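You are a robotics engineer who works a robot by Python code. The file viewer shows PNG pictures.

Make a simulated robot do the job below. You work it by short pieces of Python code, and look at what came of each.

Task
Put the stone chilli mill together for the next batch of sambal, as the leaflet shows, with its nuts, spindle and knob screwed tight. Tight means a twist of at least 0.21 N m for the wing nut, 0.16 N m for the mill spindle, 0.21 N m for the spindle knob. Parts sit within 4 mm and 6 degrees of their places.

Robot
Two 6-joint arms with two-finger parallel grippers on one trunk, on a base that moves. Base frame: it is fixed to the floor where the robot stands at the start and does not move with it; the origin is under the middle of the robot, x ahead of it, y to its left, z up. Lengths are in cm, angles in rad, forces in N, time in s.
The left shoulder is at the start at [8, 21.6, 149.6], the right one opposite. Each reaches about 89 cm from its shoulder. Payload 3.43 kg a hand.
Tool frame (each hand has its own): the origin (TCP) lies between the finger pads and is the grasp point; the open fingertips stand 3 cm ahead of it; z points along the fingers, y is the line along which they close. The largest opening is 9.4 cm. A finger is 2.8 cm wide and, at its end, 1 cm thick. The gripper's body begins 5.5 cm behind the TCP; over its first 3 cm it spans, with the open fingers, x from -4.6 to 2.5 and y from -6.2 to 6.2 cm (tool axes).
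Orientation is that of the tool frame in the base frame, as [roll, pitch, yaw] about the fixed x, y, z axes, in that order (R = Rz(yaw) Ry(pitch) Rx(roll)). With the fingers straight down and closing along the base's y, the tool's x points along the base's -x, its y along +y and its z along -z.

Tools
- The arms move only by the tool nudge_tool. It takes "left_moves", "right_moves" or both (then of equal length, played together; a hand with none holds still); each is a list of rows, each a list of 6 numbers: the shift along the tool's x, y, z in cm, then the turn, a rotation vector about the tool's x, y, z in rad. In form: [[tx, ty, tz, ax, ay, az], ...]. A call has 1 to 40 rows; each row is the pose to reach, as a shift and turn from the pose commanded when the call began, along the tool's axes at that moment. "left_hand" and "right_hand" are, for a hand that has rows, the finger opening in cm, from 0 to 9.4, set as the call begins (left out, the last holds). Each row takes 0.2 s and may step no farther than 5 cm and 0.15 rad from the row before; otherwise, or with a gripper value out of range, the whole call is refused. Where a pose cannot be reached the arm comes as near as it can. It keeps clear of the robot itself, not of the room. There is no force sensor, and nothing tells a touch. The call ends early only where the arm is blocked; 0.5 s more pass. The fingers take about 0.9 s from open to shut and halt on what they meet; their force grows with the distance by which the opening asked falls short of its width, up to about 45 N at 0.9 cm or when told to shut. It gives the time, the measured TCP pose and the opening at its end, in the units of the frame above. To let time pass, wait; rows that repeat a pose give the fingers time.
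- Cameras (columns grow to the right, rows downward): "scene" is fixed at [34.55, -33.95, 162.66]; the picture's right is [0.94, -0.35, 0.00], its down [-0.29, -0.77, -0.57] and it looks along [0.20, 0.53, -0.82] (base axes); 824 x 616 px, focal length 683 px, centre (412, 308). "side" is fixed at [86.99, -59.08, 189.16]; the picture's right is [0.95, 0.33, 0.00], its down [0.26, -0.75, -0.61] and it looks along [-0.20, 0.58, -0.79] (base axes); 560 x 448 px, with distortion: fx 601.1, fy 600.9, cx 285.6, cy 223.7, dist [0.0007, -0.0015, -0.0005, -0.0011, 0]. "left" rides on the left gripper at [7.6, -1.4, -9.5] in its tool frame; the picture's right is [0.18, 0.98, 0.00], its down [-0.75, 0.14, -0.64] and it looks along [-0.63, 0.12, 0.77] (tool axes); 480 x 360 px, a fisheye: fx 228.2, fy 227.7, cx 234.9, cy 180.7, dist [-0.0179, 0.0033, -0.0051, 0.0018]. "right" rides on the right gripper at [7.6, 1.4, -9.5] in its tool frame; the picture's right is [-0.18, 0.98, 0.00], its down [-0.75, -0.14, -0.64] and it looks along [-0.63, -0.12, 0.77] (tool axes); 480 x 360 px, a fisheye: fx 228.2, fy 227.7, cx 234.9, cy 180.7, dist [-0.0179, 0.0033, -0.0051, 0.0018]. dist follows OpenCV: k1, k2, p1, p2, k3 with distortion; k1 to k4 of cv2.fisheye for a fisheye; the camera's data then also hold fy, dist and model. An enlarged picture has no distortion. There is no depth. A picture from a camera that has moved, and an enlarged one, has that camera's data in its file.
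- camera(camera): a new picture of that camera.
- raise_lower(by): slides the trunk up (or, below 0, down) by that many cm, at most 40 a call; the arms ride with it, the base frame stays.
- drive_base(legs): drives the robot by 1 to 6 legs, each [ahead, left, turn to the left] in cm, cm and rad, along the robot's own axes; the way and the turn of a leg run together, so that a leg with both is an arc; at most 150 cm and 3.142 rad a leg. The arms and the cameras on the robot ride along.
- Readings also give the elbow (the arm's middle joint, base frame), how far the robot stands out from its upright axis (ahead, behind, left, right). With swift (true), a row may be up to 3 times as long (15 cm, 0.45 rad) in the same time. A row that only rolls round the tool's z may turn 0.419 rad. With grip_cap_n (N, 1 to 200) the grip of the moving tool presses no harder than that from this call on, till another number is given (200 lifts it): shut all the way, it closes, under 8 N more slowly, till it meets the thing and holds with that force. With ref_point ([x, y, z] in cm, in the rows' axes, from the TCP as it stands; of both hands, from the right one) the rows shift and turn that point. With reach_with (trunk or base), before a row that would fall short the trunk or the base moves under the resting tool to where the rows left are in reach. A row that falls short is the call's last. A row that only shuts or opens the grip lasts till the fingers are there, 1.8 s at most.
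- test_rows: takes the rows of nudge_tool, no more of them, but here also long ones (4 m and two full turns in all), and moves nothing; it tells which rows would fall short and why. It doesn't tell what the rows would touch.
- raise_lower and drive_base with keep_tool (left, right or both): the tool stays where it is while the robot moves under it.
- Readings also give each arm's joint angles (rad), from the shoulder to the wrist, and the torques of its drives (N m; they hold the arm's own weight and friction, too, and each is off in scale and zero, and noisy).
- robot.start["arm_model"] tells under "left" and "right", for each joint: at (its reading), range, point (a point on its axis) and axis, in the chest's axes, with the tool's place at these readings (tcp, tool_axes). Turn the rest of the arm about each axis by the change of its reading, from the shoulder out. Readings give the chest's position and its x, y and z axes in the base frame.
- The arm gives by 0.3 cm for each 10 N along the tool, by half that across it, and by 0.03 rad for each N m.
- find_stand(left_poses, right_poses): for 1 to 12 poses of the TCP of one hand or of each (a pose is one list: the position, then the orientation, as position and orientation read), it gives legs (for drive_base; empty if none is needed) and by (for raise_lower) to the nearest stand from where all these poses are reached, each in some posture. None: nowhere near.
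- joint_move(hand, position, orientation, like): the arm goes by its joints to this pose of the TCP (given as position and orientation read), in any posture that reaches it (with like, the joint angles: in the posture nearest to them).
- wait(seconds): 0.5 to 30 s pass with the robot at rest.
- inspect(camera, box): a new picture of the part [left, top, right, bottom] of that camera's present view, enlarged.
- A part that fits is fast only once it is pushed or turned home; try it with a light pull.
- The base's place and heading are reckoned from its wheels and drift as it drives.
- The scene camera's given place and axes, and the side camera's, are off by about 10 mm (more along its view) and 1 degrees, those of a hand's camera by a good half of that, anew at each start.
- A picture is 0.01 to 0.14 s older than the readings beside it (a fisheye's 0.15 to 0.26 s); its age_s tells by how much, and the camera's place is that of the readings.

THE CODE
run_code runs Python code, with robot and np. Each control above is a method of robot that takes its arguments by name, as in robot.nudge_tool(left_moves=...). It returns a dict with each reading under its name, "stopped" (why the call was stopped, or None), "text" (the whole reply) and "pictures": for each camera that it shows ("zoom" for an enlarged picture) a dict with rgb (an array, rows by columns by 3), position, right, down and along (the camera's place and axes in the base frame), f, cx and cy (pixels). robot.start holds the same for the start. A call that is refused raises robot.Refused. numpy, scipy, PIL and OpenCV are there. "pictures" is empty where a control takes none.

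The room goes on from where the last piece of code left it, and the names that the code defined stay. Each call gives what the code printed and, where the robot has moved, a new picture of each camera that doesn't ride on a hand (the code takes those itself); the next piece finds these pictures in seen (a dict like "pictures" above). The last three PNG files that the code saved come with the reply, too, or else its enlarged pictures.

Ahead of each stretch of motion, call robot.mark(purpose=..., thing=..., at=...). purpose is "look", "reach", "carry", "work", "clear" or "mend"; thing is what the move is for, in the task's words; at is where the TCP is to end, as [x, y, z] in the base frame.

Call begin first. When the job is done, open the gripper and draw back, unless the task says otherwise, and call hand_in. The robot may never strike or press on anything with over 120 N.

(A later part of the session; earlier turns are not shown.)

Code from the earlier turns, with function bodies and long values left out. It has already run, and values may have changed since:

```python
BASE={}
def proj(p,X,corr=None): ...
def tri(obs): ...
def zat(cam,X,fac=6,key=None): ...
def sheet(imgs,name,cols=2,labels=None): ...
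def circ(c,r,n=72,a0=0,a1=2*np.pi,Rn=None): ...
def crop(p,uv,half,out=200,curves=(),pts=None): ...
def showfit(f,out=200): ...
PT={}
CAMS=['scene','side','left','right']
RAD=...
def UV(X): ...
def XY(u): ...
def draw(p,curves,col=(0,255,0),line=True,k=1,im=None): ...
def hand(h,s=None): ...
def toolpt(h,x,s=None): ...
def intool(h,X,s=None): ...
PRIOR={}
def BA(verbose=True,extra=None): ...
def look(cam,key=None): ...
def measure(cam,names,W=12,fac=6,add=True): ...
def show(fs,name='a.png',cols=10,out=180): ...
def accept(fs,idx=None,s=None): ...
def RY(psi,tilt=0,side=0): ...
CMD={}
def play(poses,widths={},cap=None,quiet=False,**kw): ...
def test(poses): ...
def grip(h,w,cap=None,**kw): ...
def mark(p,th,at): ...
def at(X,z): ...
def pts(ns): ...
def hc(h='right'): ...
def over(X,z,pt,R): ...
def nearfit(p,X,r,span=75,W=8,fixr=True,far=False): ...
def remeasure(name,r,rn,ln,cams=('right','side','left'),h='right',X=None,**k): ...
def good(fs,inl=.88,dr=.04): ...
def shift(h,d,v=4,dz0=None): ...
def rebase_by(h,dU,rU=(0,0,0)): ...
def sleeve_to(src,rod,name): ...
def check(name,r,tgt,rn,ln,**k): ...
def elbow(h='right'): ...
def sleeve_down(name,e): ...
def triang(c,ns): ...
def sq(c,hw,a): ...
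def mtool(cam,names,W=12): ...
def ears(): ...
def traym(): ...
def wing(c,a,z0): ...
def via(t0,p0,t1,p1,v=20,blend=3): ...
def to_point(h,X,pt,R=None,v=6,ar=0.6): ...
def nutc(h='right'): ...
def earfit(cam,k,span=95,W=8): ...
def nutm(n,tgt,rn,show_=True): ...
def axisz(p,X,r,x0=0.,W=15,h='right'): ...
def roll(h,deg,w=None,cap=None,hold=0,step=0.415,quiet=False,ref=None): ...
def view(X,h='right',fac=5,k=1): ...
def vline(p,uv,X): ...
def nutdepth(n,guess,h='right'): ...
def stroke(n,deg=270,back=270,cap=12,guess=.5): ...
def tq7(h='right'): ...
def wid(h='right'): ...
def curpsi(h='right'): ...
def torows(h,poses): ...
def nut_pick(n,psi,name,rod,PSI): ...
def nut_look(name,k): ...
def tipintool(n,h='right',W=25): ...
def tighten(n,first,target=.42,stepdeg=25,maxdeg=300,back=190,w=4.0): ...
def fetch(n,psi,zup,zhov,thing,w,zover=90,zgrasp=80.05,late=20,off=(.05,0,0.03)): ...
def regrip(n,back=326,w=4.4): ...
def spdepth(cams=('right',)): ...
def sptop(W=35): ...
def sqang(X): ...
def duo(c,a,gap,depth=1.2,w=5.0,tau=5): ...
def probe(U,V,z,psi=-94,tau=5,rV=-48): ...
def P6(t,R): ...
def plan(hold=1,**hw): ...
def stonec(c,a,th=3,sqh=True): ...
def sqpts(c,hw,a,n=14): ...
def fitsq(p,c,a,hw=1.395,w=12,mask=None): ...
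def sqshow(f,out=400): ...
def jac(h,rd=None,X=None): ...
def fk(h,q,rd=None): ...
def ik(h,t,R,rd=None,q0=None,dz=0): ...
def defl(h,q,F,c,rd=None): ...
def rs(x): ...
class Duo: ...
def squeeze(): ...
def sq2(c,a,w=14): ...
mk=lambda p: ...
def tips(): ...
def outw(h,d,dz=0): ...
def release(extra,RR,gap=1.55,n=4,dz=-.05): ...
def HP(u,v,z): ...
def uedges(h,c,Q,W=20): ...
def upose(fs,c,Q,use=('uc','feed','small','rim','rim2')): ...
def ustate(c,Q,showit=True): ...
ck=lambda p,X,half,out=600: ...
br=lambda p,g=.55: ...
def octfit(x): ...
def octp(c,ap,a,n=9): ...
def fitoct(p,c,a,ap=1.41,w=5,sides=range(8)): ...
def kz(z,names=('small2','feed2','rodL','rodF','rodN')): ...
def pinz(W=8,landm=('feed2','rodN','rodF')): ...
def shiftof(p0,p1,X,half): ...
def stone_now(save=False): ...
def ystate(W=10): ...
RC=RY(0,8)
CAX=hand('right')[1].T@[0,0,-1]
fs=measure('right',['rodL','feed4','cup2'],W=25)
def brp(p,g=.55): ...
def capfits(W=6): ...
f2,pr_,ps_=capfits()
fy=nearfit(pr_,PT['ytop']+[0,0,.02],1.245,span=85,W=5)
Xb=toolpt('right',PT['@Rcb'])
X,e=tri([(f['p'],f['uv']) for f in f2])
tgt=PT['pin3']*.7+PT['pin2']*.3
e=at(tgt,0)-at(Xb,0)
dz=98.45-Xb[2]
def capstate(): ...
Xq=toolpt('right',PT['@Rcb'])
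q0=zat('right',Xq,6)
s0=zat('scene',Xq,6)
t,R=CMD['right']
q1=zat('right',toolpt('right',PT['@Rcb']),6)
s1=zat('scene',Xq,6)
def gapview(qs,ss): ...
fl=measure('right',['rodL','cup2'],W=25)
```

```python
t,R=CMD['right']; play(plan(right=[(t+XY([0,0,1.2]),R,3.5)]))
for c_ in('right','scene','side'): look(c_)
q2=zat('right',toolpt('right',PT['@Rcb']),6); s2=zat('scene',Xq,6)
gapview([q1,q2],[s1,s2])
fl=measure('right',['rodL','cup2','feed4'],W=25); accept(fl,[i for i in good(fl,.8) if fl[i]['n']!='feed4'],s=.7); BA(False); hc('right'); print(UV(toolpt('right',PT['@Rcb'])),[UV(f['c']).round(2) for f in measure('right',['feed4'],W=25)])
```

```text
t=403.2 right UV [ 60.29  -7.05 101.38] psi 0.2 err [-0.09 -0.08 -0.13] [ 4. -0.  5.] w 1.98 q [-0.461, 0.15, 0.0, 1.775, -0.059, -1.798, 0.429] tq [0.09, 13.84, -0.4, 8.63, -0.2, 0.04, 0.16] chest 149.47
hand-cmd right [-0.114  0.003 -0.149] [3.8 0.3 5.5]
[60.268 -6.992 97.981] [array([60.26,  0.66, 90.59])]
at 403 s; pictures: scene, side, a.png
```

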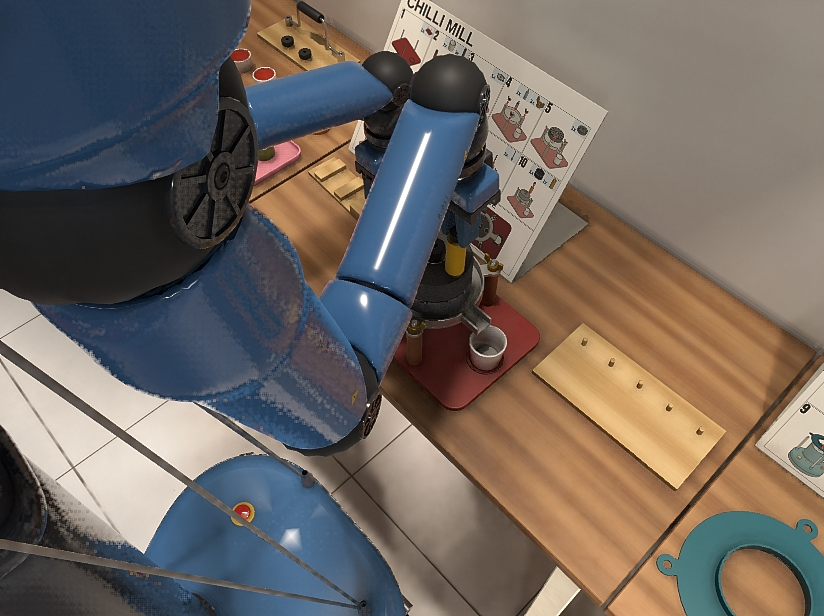

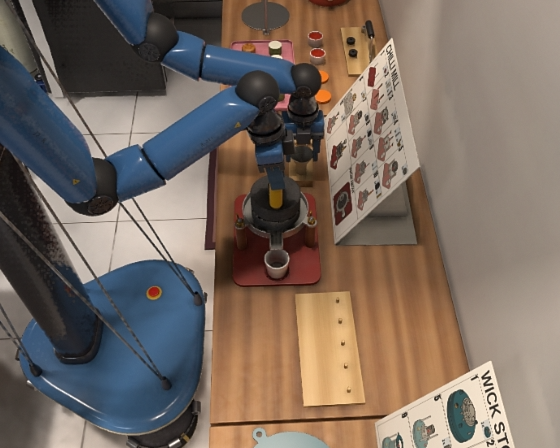

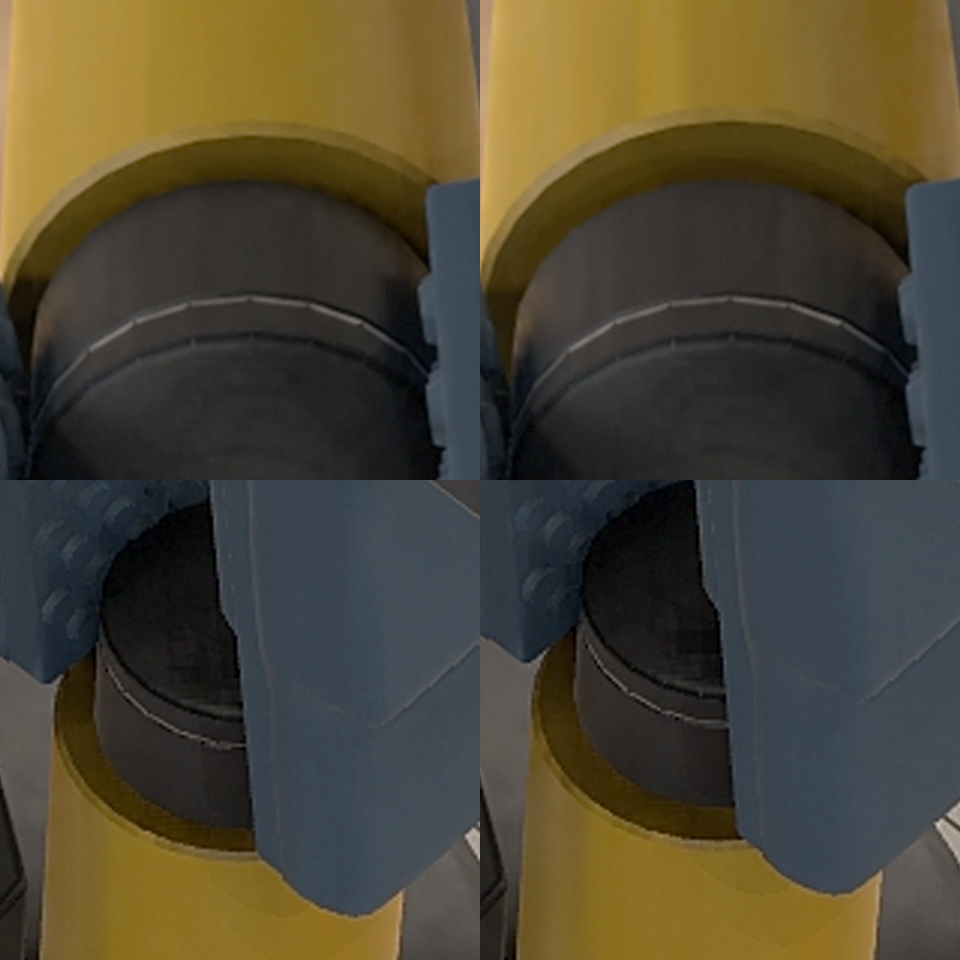

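```python
t,R=CMD['right']; play(plan(right=[(t+XY([0,0,.22]),R,1.5)]))
for c_ in('right','scene','side'): look(c_)
q3=zat('right',toolpt('right',PT['@Rcb']),6); s3=zat('scene',Xq,6)
gapview([q1,q2,q3],[s1,s2,s3])
fl=measure('right',['rodL','cup2'],W=25); accept(fl,good(fl,.8),s=.7); BA(False); hc('right'); print(UV(toolpt('right',PT['@Rcb'])))
Xs=at(PT['pin3'],91.5)+XY([-.8,-.8,0])
print('sleeve foot moved',shiftof(s2,s3,Xs,30),'vs pressed',shiftof(s1,s3,Xs,30))
```

```text
t=403.9 right UV [ 60.35  -6.96 101.54] psi 0.2 err [-0.02  0.02 -0.19] [ 4. -0.  5.] w 1.98 q [-0.461, 0.152, 0.0, 1.778, -0.058, -1.803, 0.429] tq [1.12, 14.32, 0.1, 10.6, -0.36, 0.14, 0.07] chest 149.49
hand-cmd right [-0.034  0.022 -0.285] [2.9 0.7 5. ]
[60.347 -6.975 98.063]
sleeve foot moved (array([ 1.25, -6.75]), 0.248, 0.994) vs pressed (array([  0.  , -10.25]), 0.372, 0.994)
at 404 s; pictures: scene, side, a.png
```

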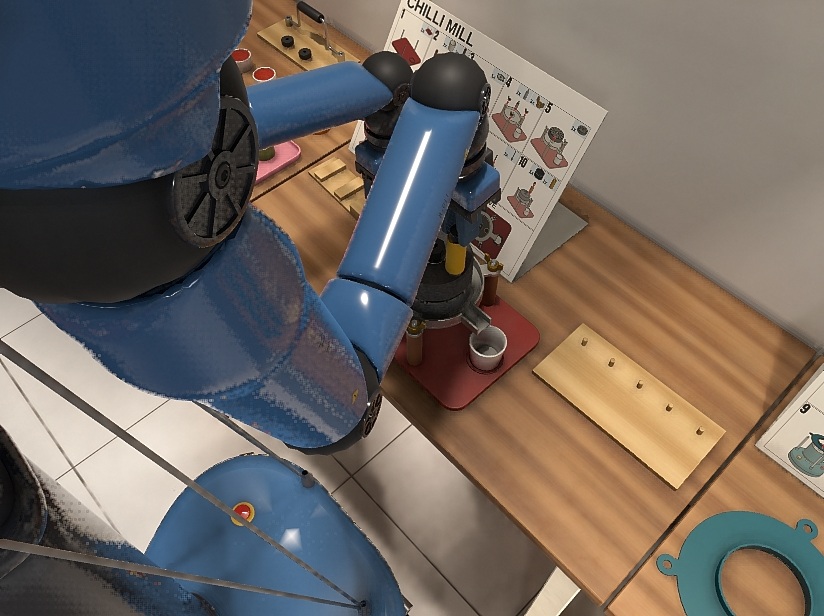

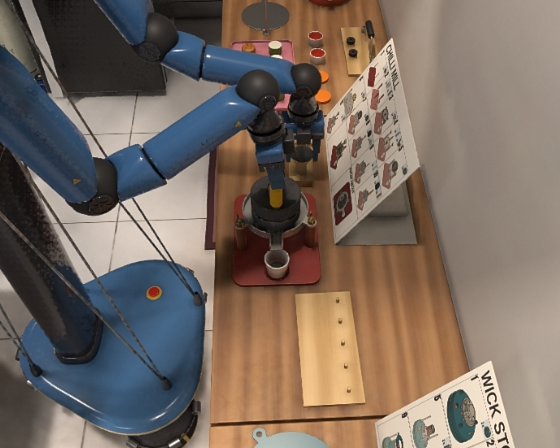

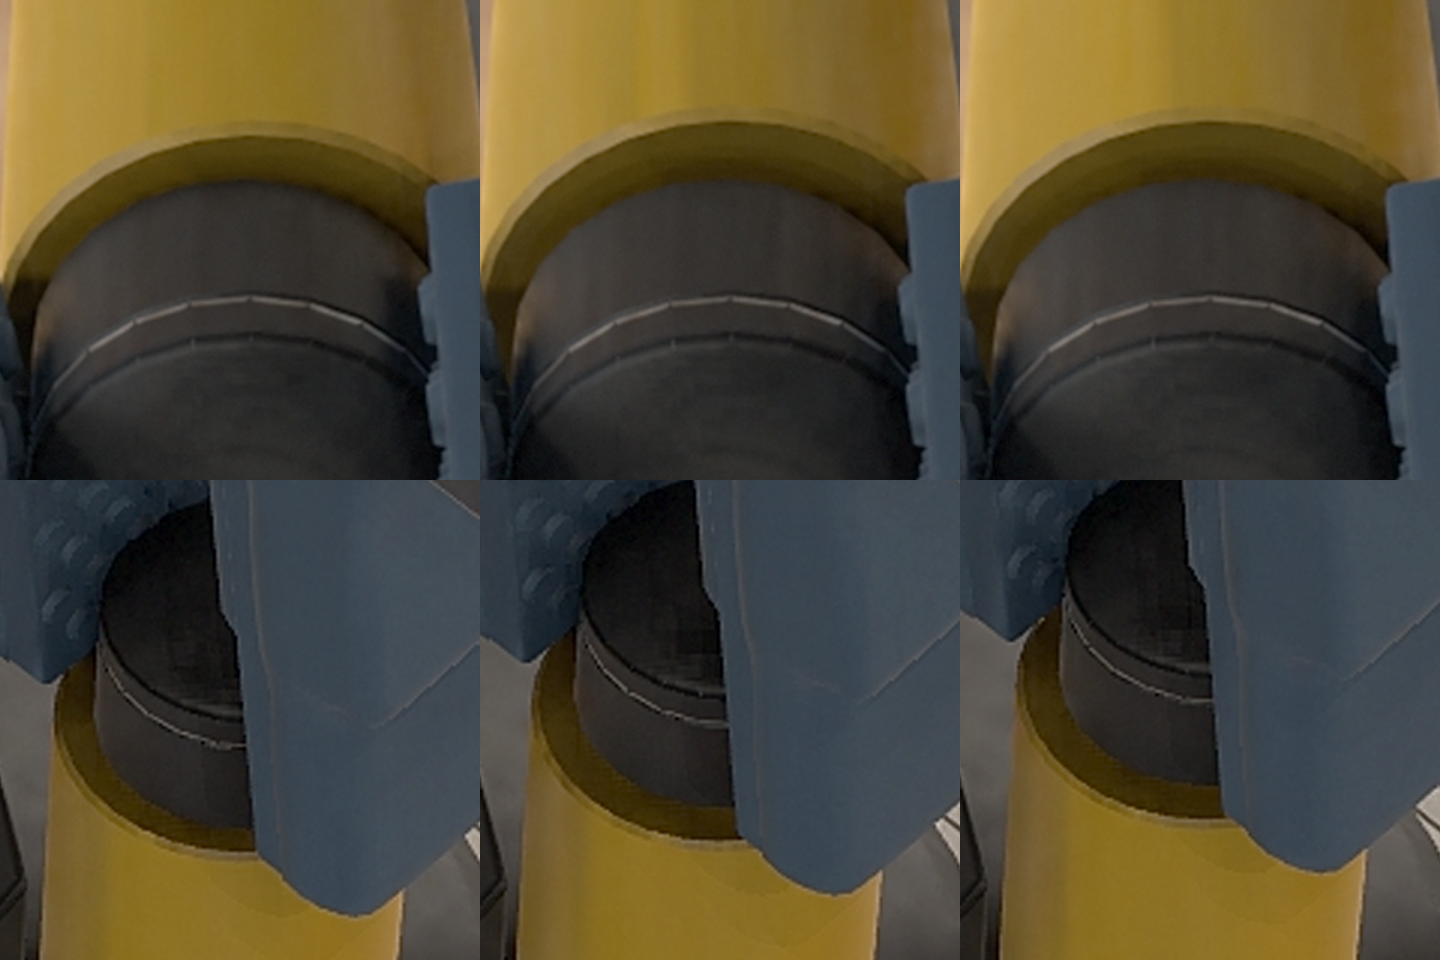

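```python
t,R=CMD['right']; play(plan(right=[(t+XY([-.03,0,-.55]),R,2)]))
mark('clear','handle cap',CMD['right'][0]+[0,0,3])
grip('right',3.2)
for c_ in CAMS: look(c_)
fl=measure('right',['rodL','cup2'],W=25); accept(fl,good(fl,.8),s=.7); BA(False); hc('right')
print([(f['p']['cam'],UV(f['c']).round(2),round(f['inl'],2)) for f in measure('right',['feed4'],W=25)+measure('scene',['feed4'],W=12)])
# funnel in the left hand
fl=measure('left',['fun'],W=20); f=fl[0]; print('rim in tool',intool('left',f['c']),f['r'],f['inl'])
sheet([zat('right',at(PT['pin3'],97.5),3.5),zat('scene',at(PT['pin3'],96),6),showfit(f,500)],'a.png',3)
```

```text
t=404.6 right UV [ 60.25  -7.19 101.35] psi 0.2 err [-0.1  -0.21  0.17] [ 3. -6.  4.] w 1.98 q [-0.461, 0.148, 0.0, 1.777, -0.061, -1.792, 0.429] tq [-0.64, 10.2, -0.26, 6.95, -0.11, -0.09, 0.08] chest 149.45
t=405.4 right UV [ 60.35  -6.96 101.15] psi 0.4 err [-0.    0.02 -0.03] [ 2. -3.  6.] w 3.14 q [-0.463, 0.147, 0.0, 1.773, -0.061, -1.789, 0.429] tq [0.58, 11.49, -0.43, 7.62, -0.13, 0.08, 0.08] chest 149.43
hand-cmd right [-0.052 -0.03  -0.006] [ 1.9 -3.6  4.8]
[('right', array([60.24,  0.58, 90.59]), np.float64(0.93)), ('scene', array([60.34,  0.71, 90.59]), np.float64(0.18))]
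rim in tool [-0.046 -0.079  1.756] 2.844167999736171 0.5222222222222223
at 405 s; pictures: scene, side
```

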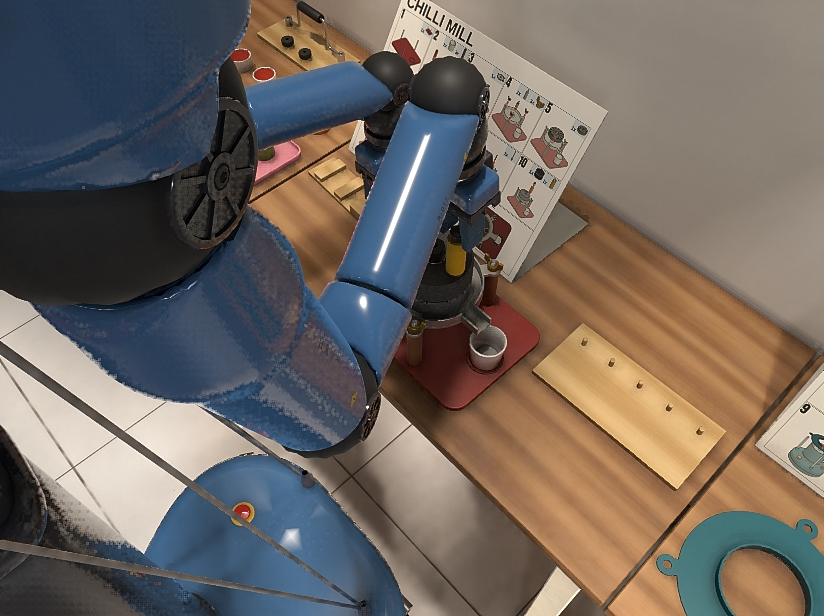

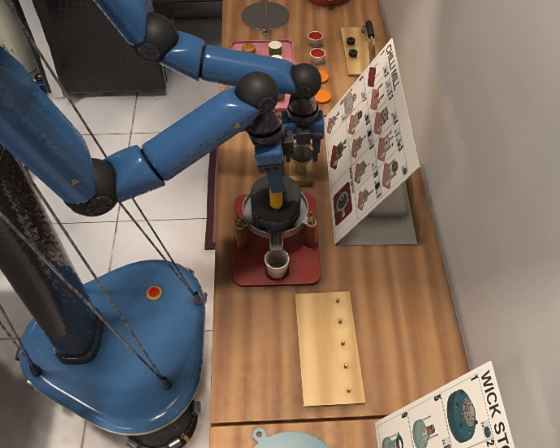

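```python
FR=np.array([-.03,-.01,1.76]); PT['@Lfr']=FR.copy(); FAX=hand('left')[1].T@[0,0,-1]; print(FAX)
tr,Rr0=CMD['right']
wr=[(at(tr,104.2),Rr0,12,1.2),(XY([55,-22,103.5]),RC,20,5),(XY([49,-35,100]),RC,18)]
t,R=CMD['left']; Rp=RY(-90); FS=FR+FAX*6.33
w1=to_point('left',at(PT['feed4'],94.4),FS,Rp,16,ar=.2); w2=to_point('left',at(PT['feed4'],93.45),FS,Rp,4,ar=.2)
wl=[(at(t,89.5),R,6,.5),(at(t+XY([-.8,-1.2,0]),101.8),R,16,4),(w1[0],w1[1],14,.7),w2]
pl=plan(left=wl)['left']; pr=plan(right=wr)['right']; n=max(len(pl),len(pr)); pl+=[pl[-1]]*(n-len(pl)); pr+=[pr[-1]]*(n-len(pr)); ps={'left':pl,'right':pr}
print(n,test(ps))
for l,r in zip(pl,pr): print(UV(l[0]+l[1]@FS).round(1),UV(r[0]).round(1))
```

```text
[-0.003  0.001  1.   ]
14 every row is in reach
[67.  13.9 79.1] [ 60.3  -7.  102.1]
[67.  13.9 80.3] [ 60.1  -7.8 104.1]
[66.9 13.9 81.5] [ 58.8 -11.4 104. ]
[66.8 13.6 84.1] [ 57.5 -15.1 103.8]
[66.6 13.4 87.1] [ 56.1 -18.8 103.6]
[66.4 13.1 90.1] [ 54.7 -22.3 103.2]
[65.8 12.  92.7] [ 53.3 -25.6 102.5]
[64.7  9.8 93.9] [ 51.9 -28.8 101.7]
[63.5  7.4 94. ] [ 50.4 -31.9 100.8]
[62.3  5.  94.2] [ 49.4 -34.2 100.2]
[61.1  2.6 94.3] [ 49. -35. 100.]
[60.2  0.8 94.2] [ 49. -35. 100.]
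[60.2  0.7 93.5] [ 49. -35. 100.]
[60.2  0.7 93.5] [ 49. -35. 100.]
at 405 s; pictures: scene, side
```

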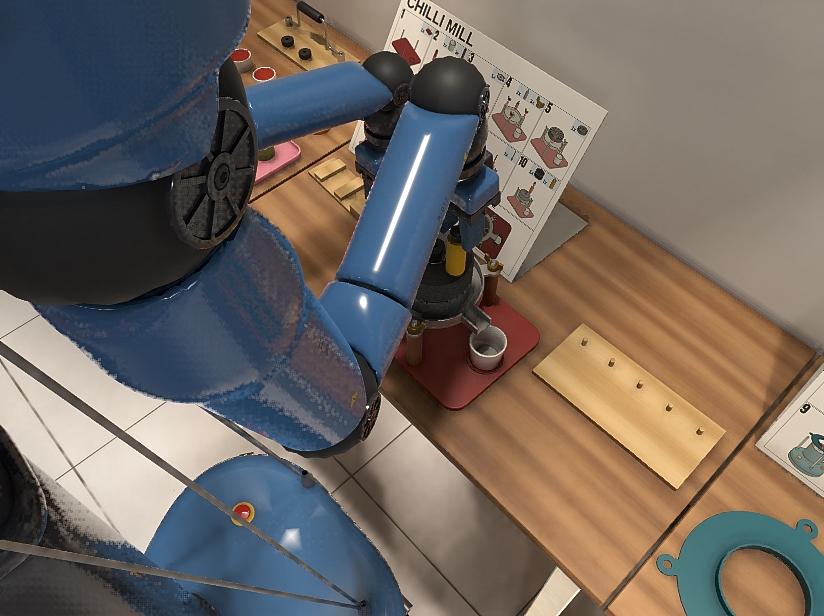

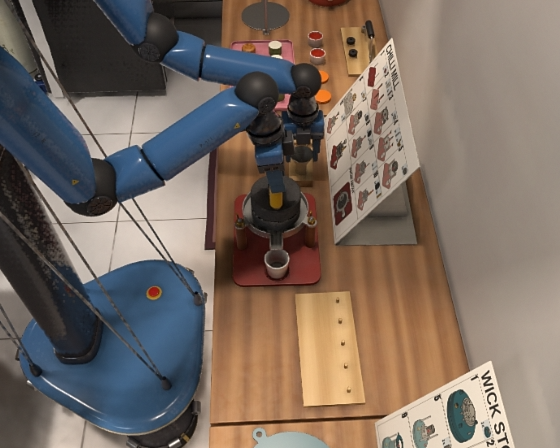

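```python
mark('carry','funnel',over(PT['feed4'],90.58,FS,Rp))
play(ps)
for c_ in CAMS: look(c_)
Xp=toolpt('left',FS); pp={c_:zat(c_,Xp,6 if c_!='left' else 4) for c_ in('left','scene','side')}
fs=measure('left',['rodL','rodF','rodN','feed4'],W=25)+measure('scene',['feed4'],W=12); show(fs,'b.png',out=220)
sheet([draw(BASE['left'],[],k=1.6),draw(pp['left'],[toolpt('left',[FS+FAX*d for d in(0,1,2)])],line=False,k=1.4),draw(pp['scene'],[toolpt('left',[FS+FAX*d for d in(0,1,2)])],line=False),draw(pp['side'],[],k=1.4)],'a.png',2)
```

```text
t=408.4 left UV [ 60.28   0.59 101.62] psi -89.8 err [ 0.12 -0.15  0.04] [4. 3. 3.] w 5.47 q [-0.424, 0.216, 0.0, 1.702, -0.003, -1.918, -1.136] tq [0.87, 12.1, 0.0, 8.58, 0.13, 0.16, -0.18] chest 149.43
t=408.4 right UV [ 49.11 -34.93  99.99] psi 0.2 err [ 0.11  0.07 -0.01] [1. 1. 4.] w 3.14 q [0.386, -0.216, 0.0, 2.126, 0.056, -1.78, -0.386] tq [-0.37, 5.45, 0.01, 7.2, -0.03, 0.04, 0.14] chest 149.43
at 408 s; pictures: scene, side, b.png, a.png
```

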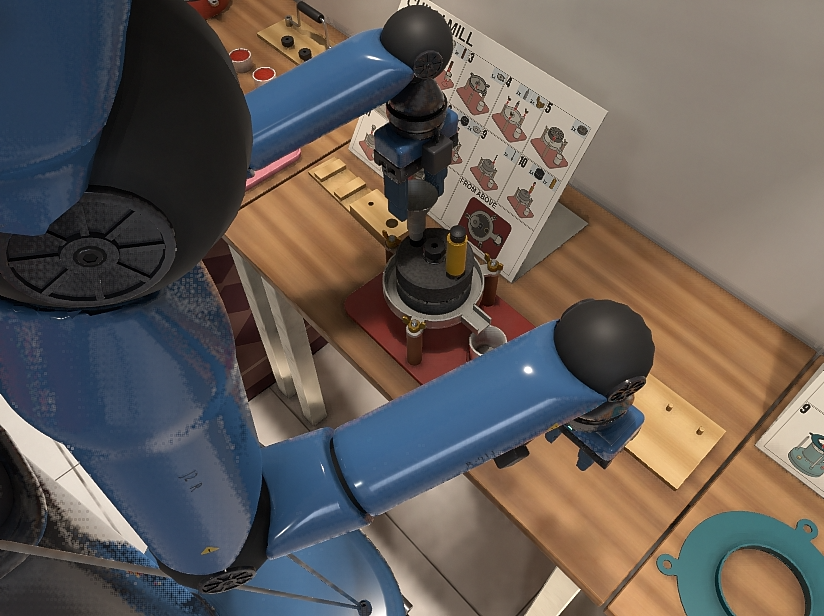

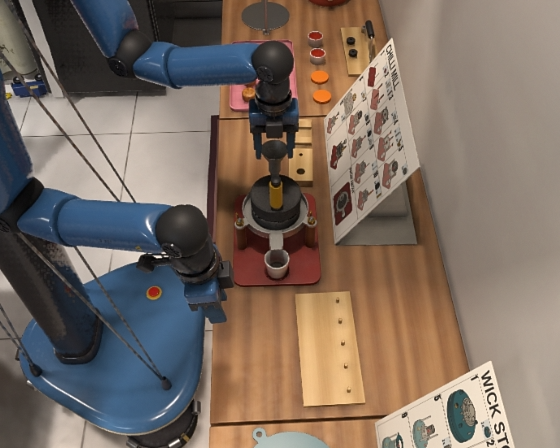

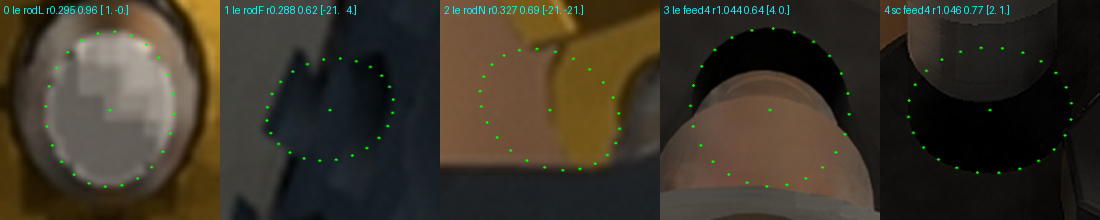

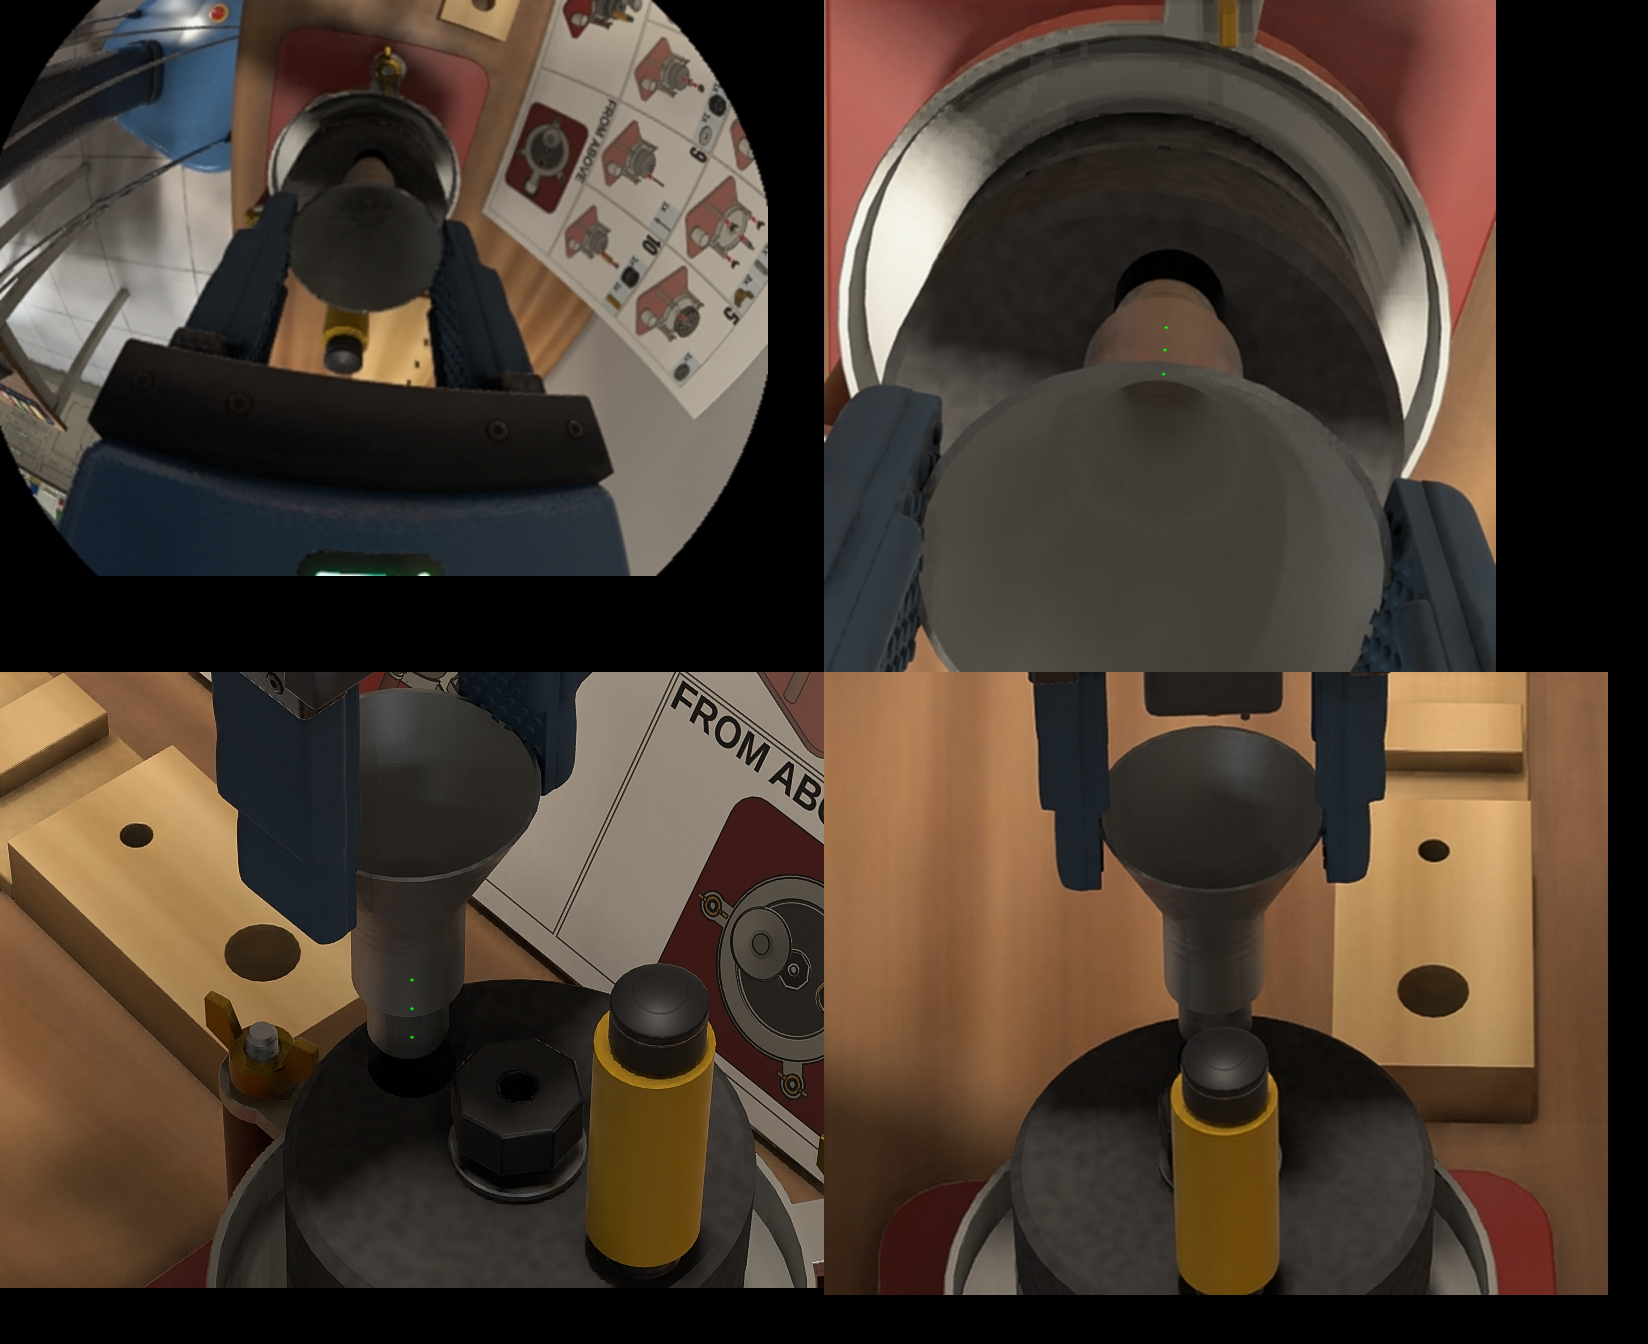

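```python
PT['feed5']=PT['feed4'].copy(); RAD['feed5']=1.04; PRIOR['feed5']=(PT['feed2'].copy(),np.array([1,1,.03]))
for i in(3,4): fs[i]['n']='feed5'
accept(fs,[0,3,4],s=.7); BA(False); hc('left'); pts(['feed5'])
PB={c_:brp(pp[c_],.55) for c_ in pp}
Xs=toolpt('left',FS)+XY([-.03,.05,0]); fsh=[nearfit(PB[c_],Xs,1.3,span=62,W=6,fixr=True) for c_ in('left','scene','side')]
Xsh,e=tri([(f['p'],f['uv']) for f in fsh]); print('shoulder',UV(Xsh),e,[round(f['inl'],2) for f in fsh],intool('left',Xsh))
Xt=Xsh-[0,0,1.75]; ft=[nearfit(PB[c_],Xt,.88,span=55,W=6,fixr=True) for c_ in('left','scene')]
Xtp,e=tri([(f['p'],f['uv']) for f in ft]); print('tip',UV(Xtp),e,[round(f['inl'],2) for f in ft],intool('left',Xtp))
sheet([crop(PB[c_],proj(PB[c_],Xsh-[0,0,1.2])[0],hw,620,[proj(PB[c_],circ(Xsh,1.3,24)),proj(PB[c_],circ(Xtp,.88,24))]) for c_,hw in(('left',80),('scene',90),('side',70))],'a.png',3)
```

```text
hand-cmd left [ 0.106 -0.163  0.033] [4.7 2.2 2.3]
feed5 UV [60.275  0.567 90.568] [0.019 0.023 0.023]
shoulder [60.23   0.619 93.712] [0.013 0.023 0.015] [np.float64(0.86), np.float64(0.91), np.float64(0.91)] [ 0.017 -0.02   7.905]
tip [60.217  0.625 91.765] [0.015 0.015] [np.float64(0.96), np.float64(1.0)] [ 0.017 -0.028  9.853]
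at 408 s; pictures: a.png
```

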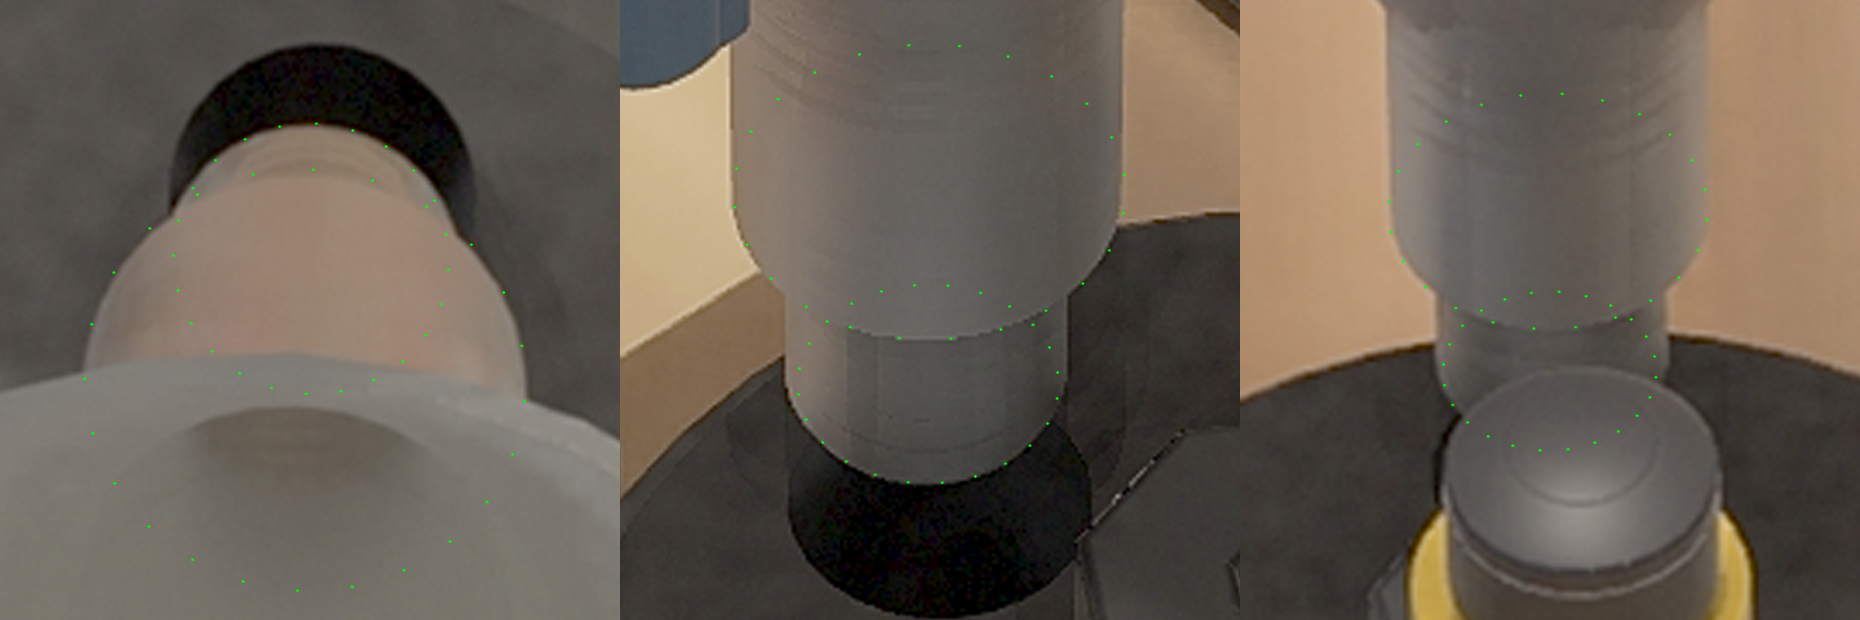

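```python
PT['@Lfs']=intool('left',Xsh)
t,R=CMD['left']; e=XY([.05,-.055,0])
play(plan(left=[(t+e+[0,0,-.5],R,3,.2),(t+e+[0,0,-2.15],R,2.5)]))
def funstate(W=6):
    for c_ in('left','scene','side'): look(c_)
    fl=measure('left',['rodL'],W=25); accept(fl,good(fl,.8),s=.7); BA(False); hc('left')
    Xs=toolpt('left',PT['@Lfs']); P={c_:brp(zat(c_,Xs,6 if c_!='left' else 4),.55) for c_ in('left','scene','side')}
    fsh=[nearfit(P[c_],Xs,1.3,span=62,W=W,fixr=True) for c_ in('left','scene')]; X,e=tri([(f['p'],f['uv']) for f in fsh])
    print('shoulder',UV(X),e,[round(f['inl'],2) for f in fsh],'in tool',intool('left',X),'by hand',UV(Xs))
    sheet([crop(P[c_],proj(P[c_],Xs+[0,0,up])[0],hw,620,[proj(P[c_],circ(X,1.3,24))]) for c_,hw,up in(('left',130,1.5),('scene',110,0),('side',130,3))],'a.png',3)
    return P
P0=funstate()
```

```text
t=409.7 left UV [60.43  0.64 99.47] psi -89.8 err [ 0.22 -0.05  0.04] [4. 3. 3.] w 5.47 q [-0.426, 0.208, 0.0, 1.644, -0.003, -1.854, -1.133] tq [-0.09, 12.23, -0.13, 8.01, 0.17, 0.02, -0.09] chest 149.43
hand-cmd left [ 0.202 -0.07   0.006] [5.  3.2 1. ]
shoulder [60.377  0.595 91.45 ] [0.001 0.001] [np.float64(0.98), np.float64(0.98)] in tool [-0.048 -0.009  7.99 ] by hand [60.367  0.66  91.535]
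at 410 s; pictures: scene, side, a.png
```

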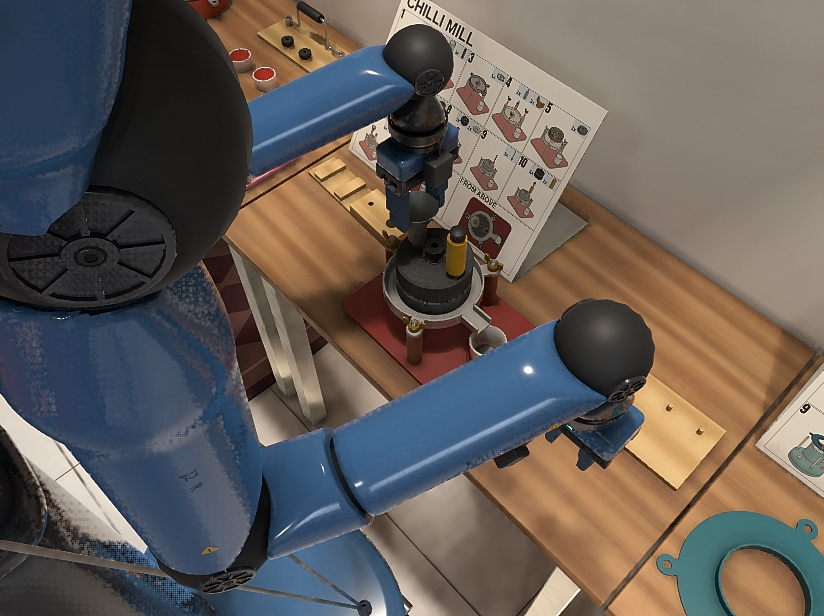

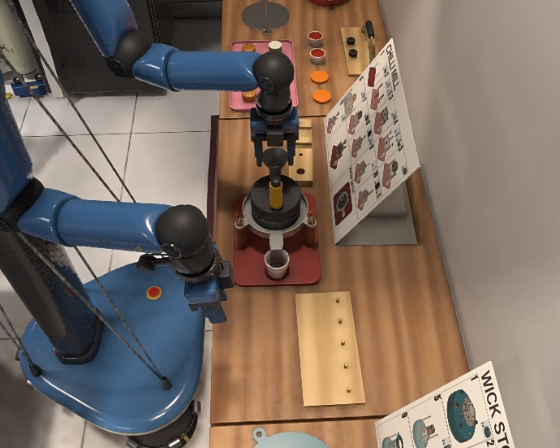

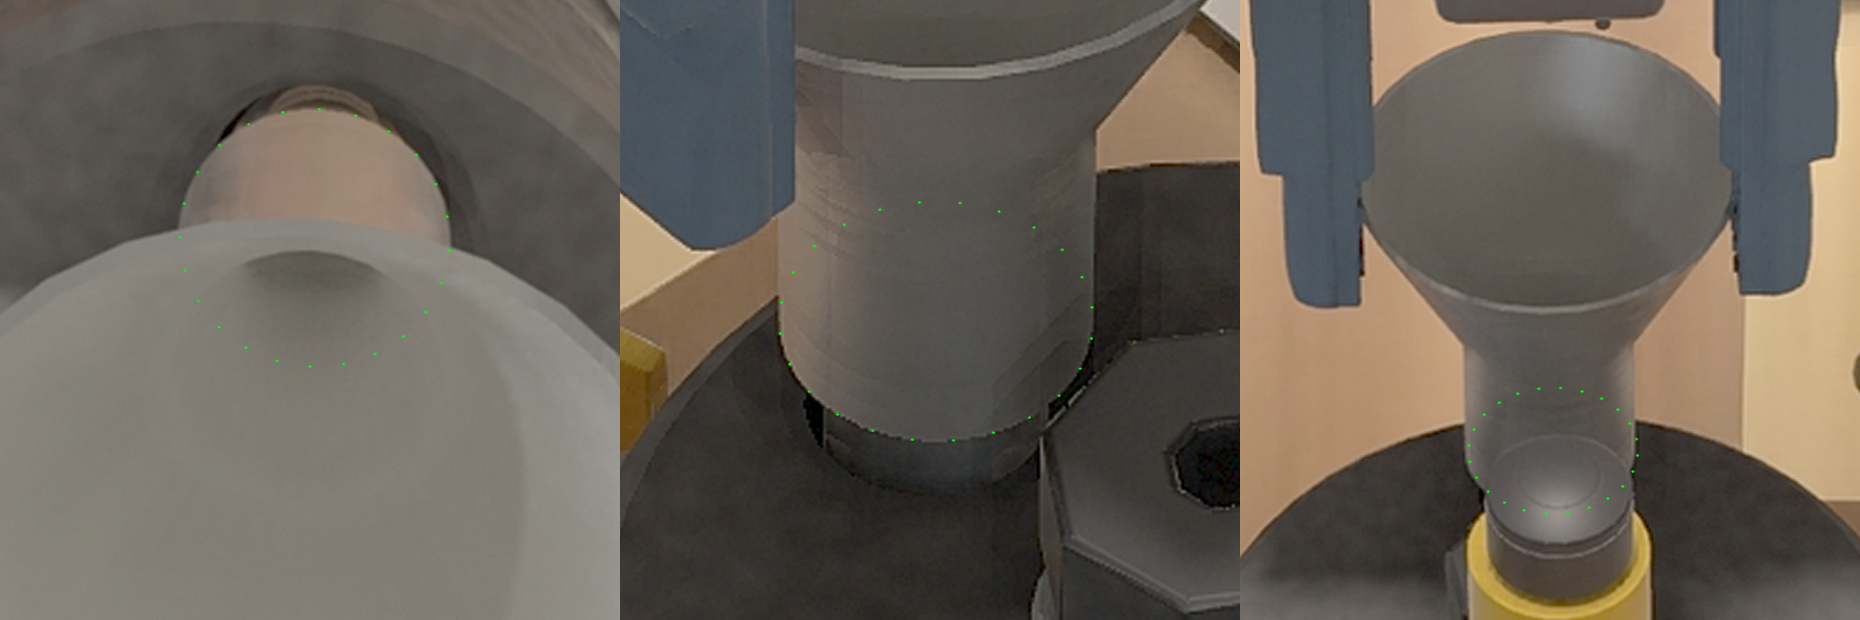

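```python
PT['@Lfs']=np.array([-.02,-.012,7.95])
mark('work','funnel',CMD['left'][0]-[0,0,.9])
t,R=CMD['left']; e=XY([-.12,-.02,0])
play(plan(left=[(t+e+[0,0,-.2],R,1.5,.1),(t+e+[0,0,-1.3],R,2)]))
P1=funstate()
```

```text
t=411.1 left UV [60.33  0.44 98.62] psi -89.8 err [ 0.24 -0.22  0.49] [6. 3. 3.] w 5.47 q [-0.429, 0.206, 0.0, 1.614, -0.003, -1.826, -1.131] tq [-0.44, 10.55, -0.48, 5.12, 0.21, 0.65, 0.0] chest 149.36
hand-cmd left [ 0.201 -0.229  0.438] [6.5 2.5 2.8]
shoulder [60.244  0.449 90.626] [0.027 0.027] [np.float64(1.0), np.float64(0.9)] in tool [-0.027 -0.028  7.946] by hand [60.26   0.456 90.622]
at 411 s; pictures: scene, side, a.png
```

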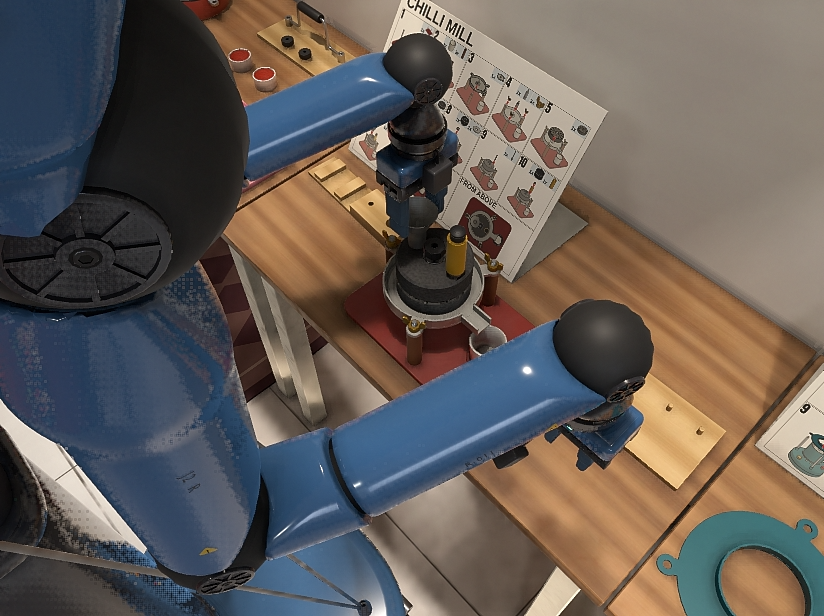

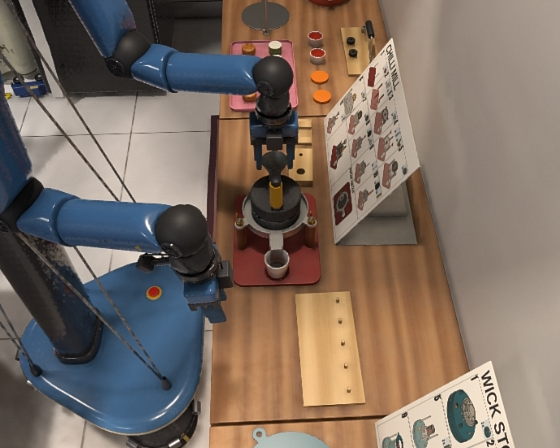

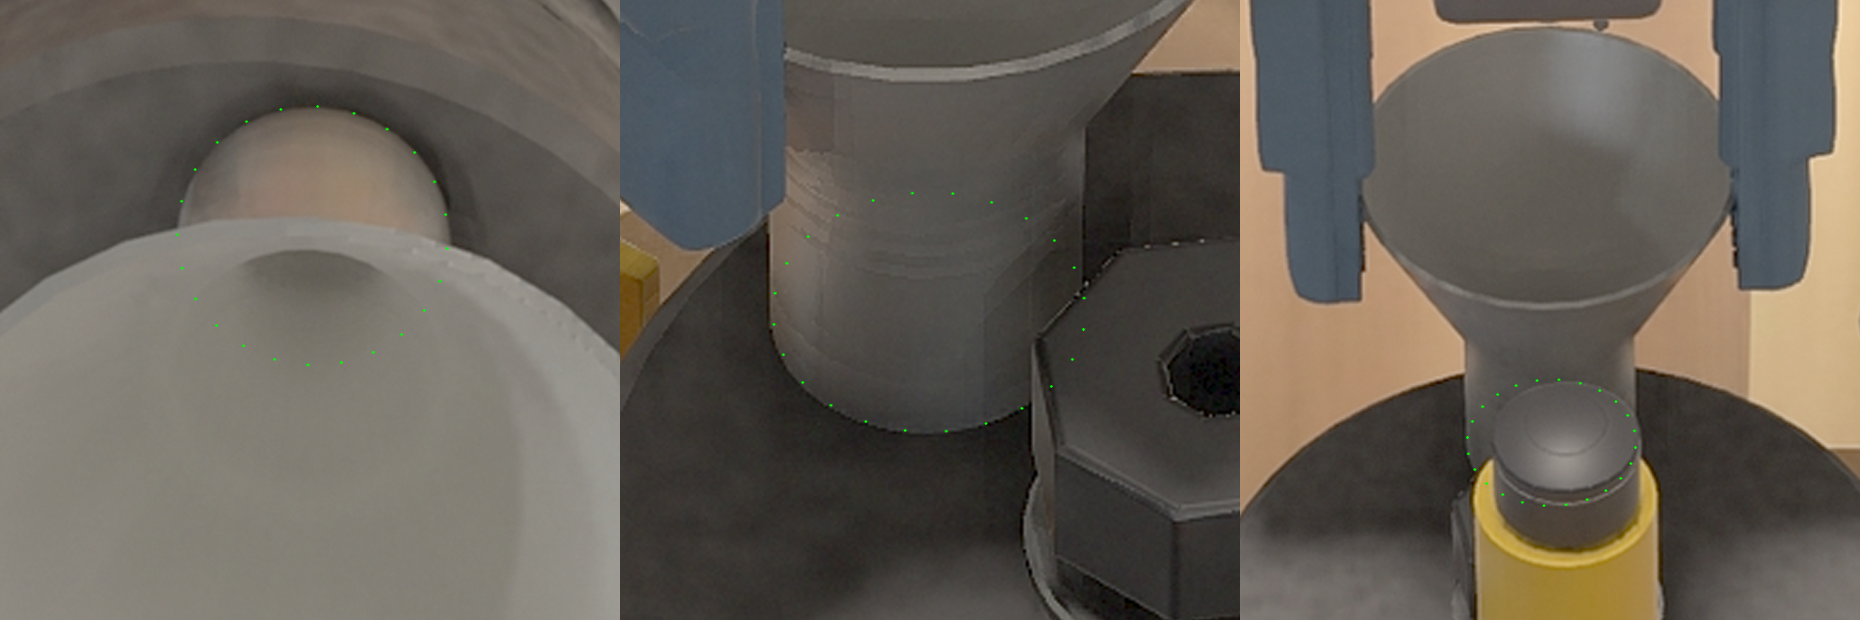

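```python
Xq=at(PT['feed5'],90.6); a0=zat('left',toolpt('left',PT['@Lfs']),6); b0=zat('scene',Xq,6)
t,R=CMD['left']; play(plan(left=[(t+XY([-.02,.07,-.45]),R,2)]))
P2=funstate()
a1=zat('left',toolpt('left',PT['@Lfs']),6); b1=zat('scene',Xq,6)
print('funnel moved',shiftof(b0,b1,Xq+XY([-.9,-.9,.3]),24),'stone edge',shiftof(b0,b1,at(PT['sp2'],90.3)+XY([-4.6,3,0]),24))
sheet([brp(a0),brp(a1)],'b.png',2)
```

```text
t=411.8 left UV [60.25  0.5  98.46] psi -90.0 err [ 0.18 -0.23  0.78] [ 2. -4.  1.] w 5.47 q [-0.428, 0.202, 0.0, 1.618, -0.002, -1.817, -1.133] tq [0.1, 5.28, -0.2, 2.37, 0.35, 0.33, -0.09] chest 149.38
hand-cmd left [ 0.147 -0.256  0.802] [ 2.3 -4.4  0.5]
shoulder [60.233  0.476 90.596] [0.009 0.009] [np.float64(1.0), np.float64(0.9)] in tool [-0.01  -0.019  7.89 ] by hand [60.24   0.466 90.536]
funnel moved (array([-0.25,  0.  ]), 0.0, 0.987) stone edge (array([0., 0.]), 0.0, 0.958)
at 412 s; pictures: scene, side, a.png, b.png
```

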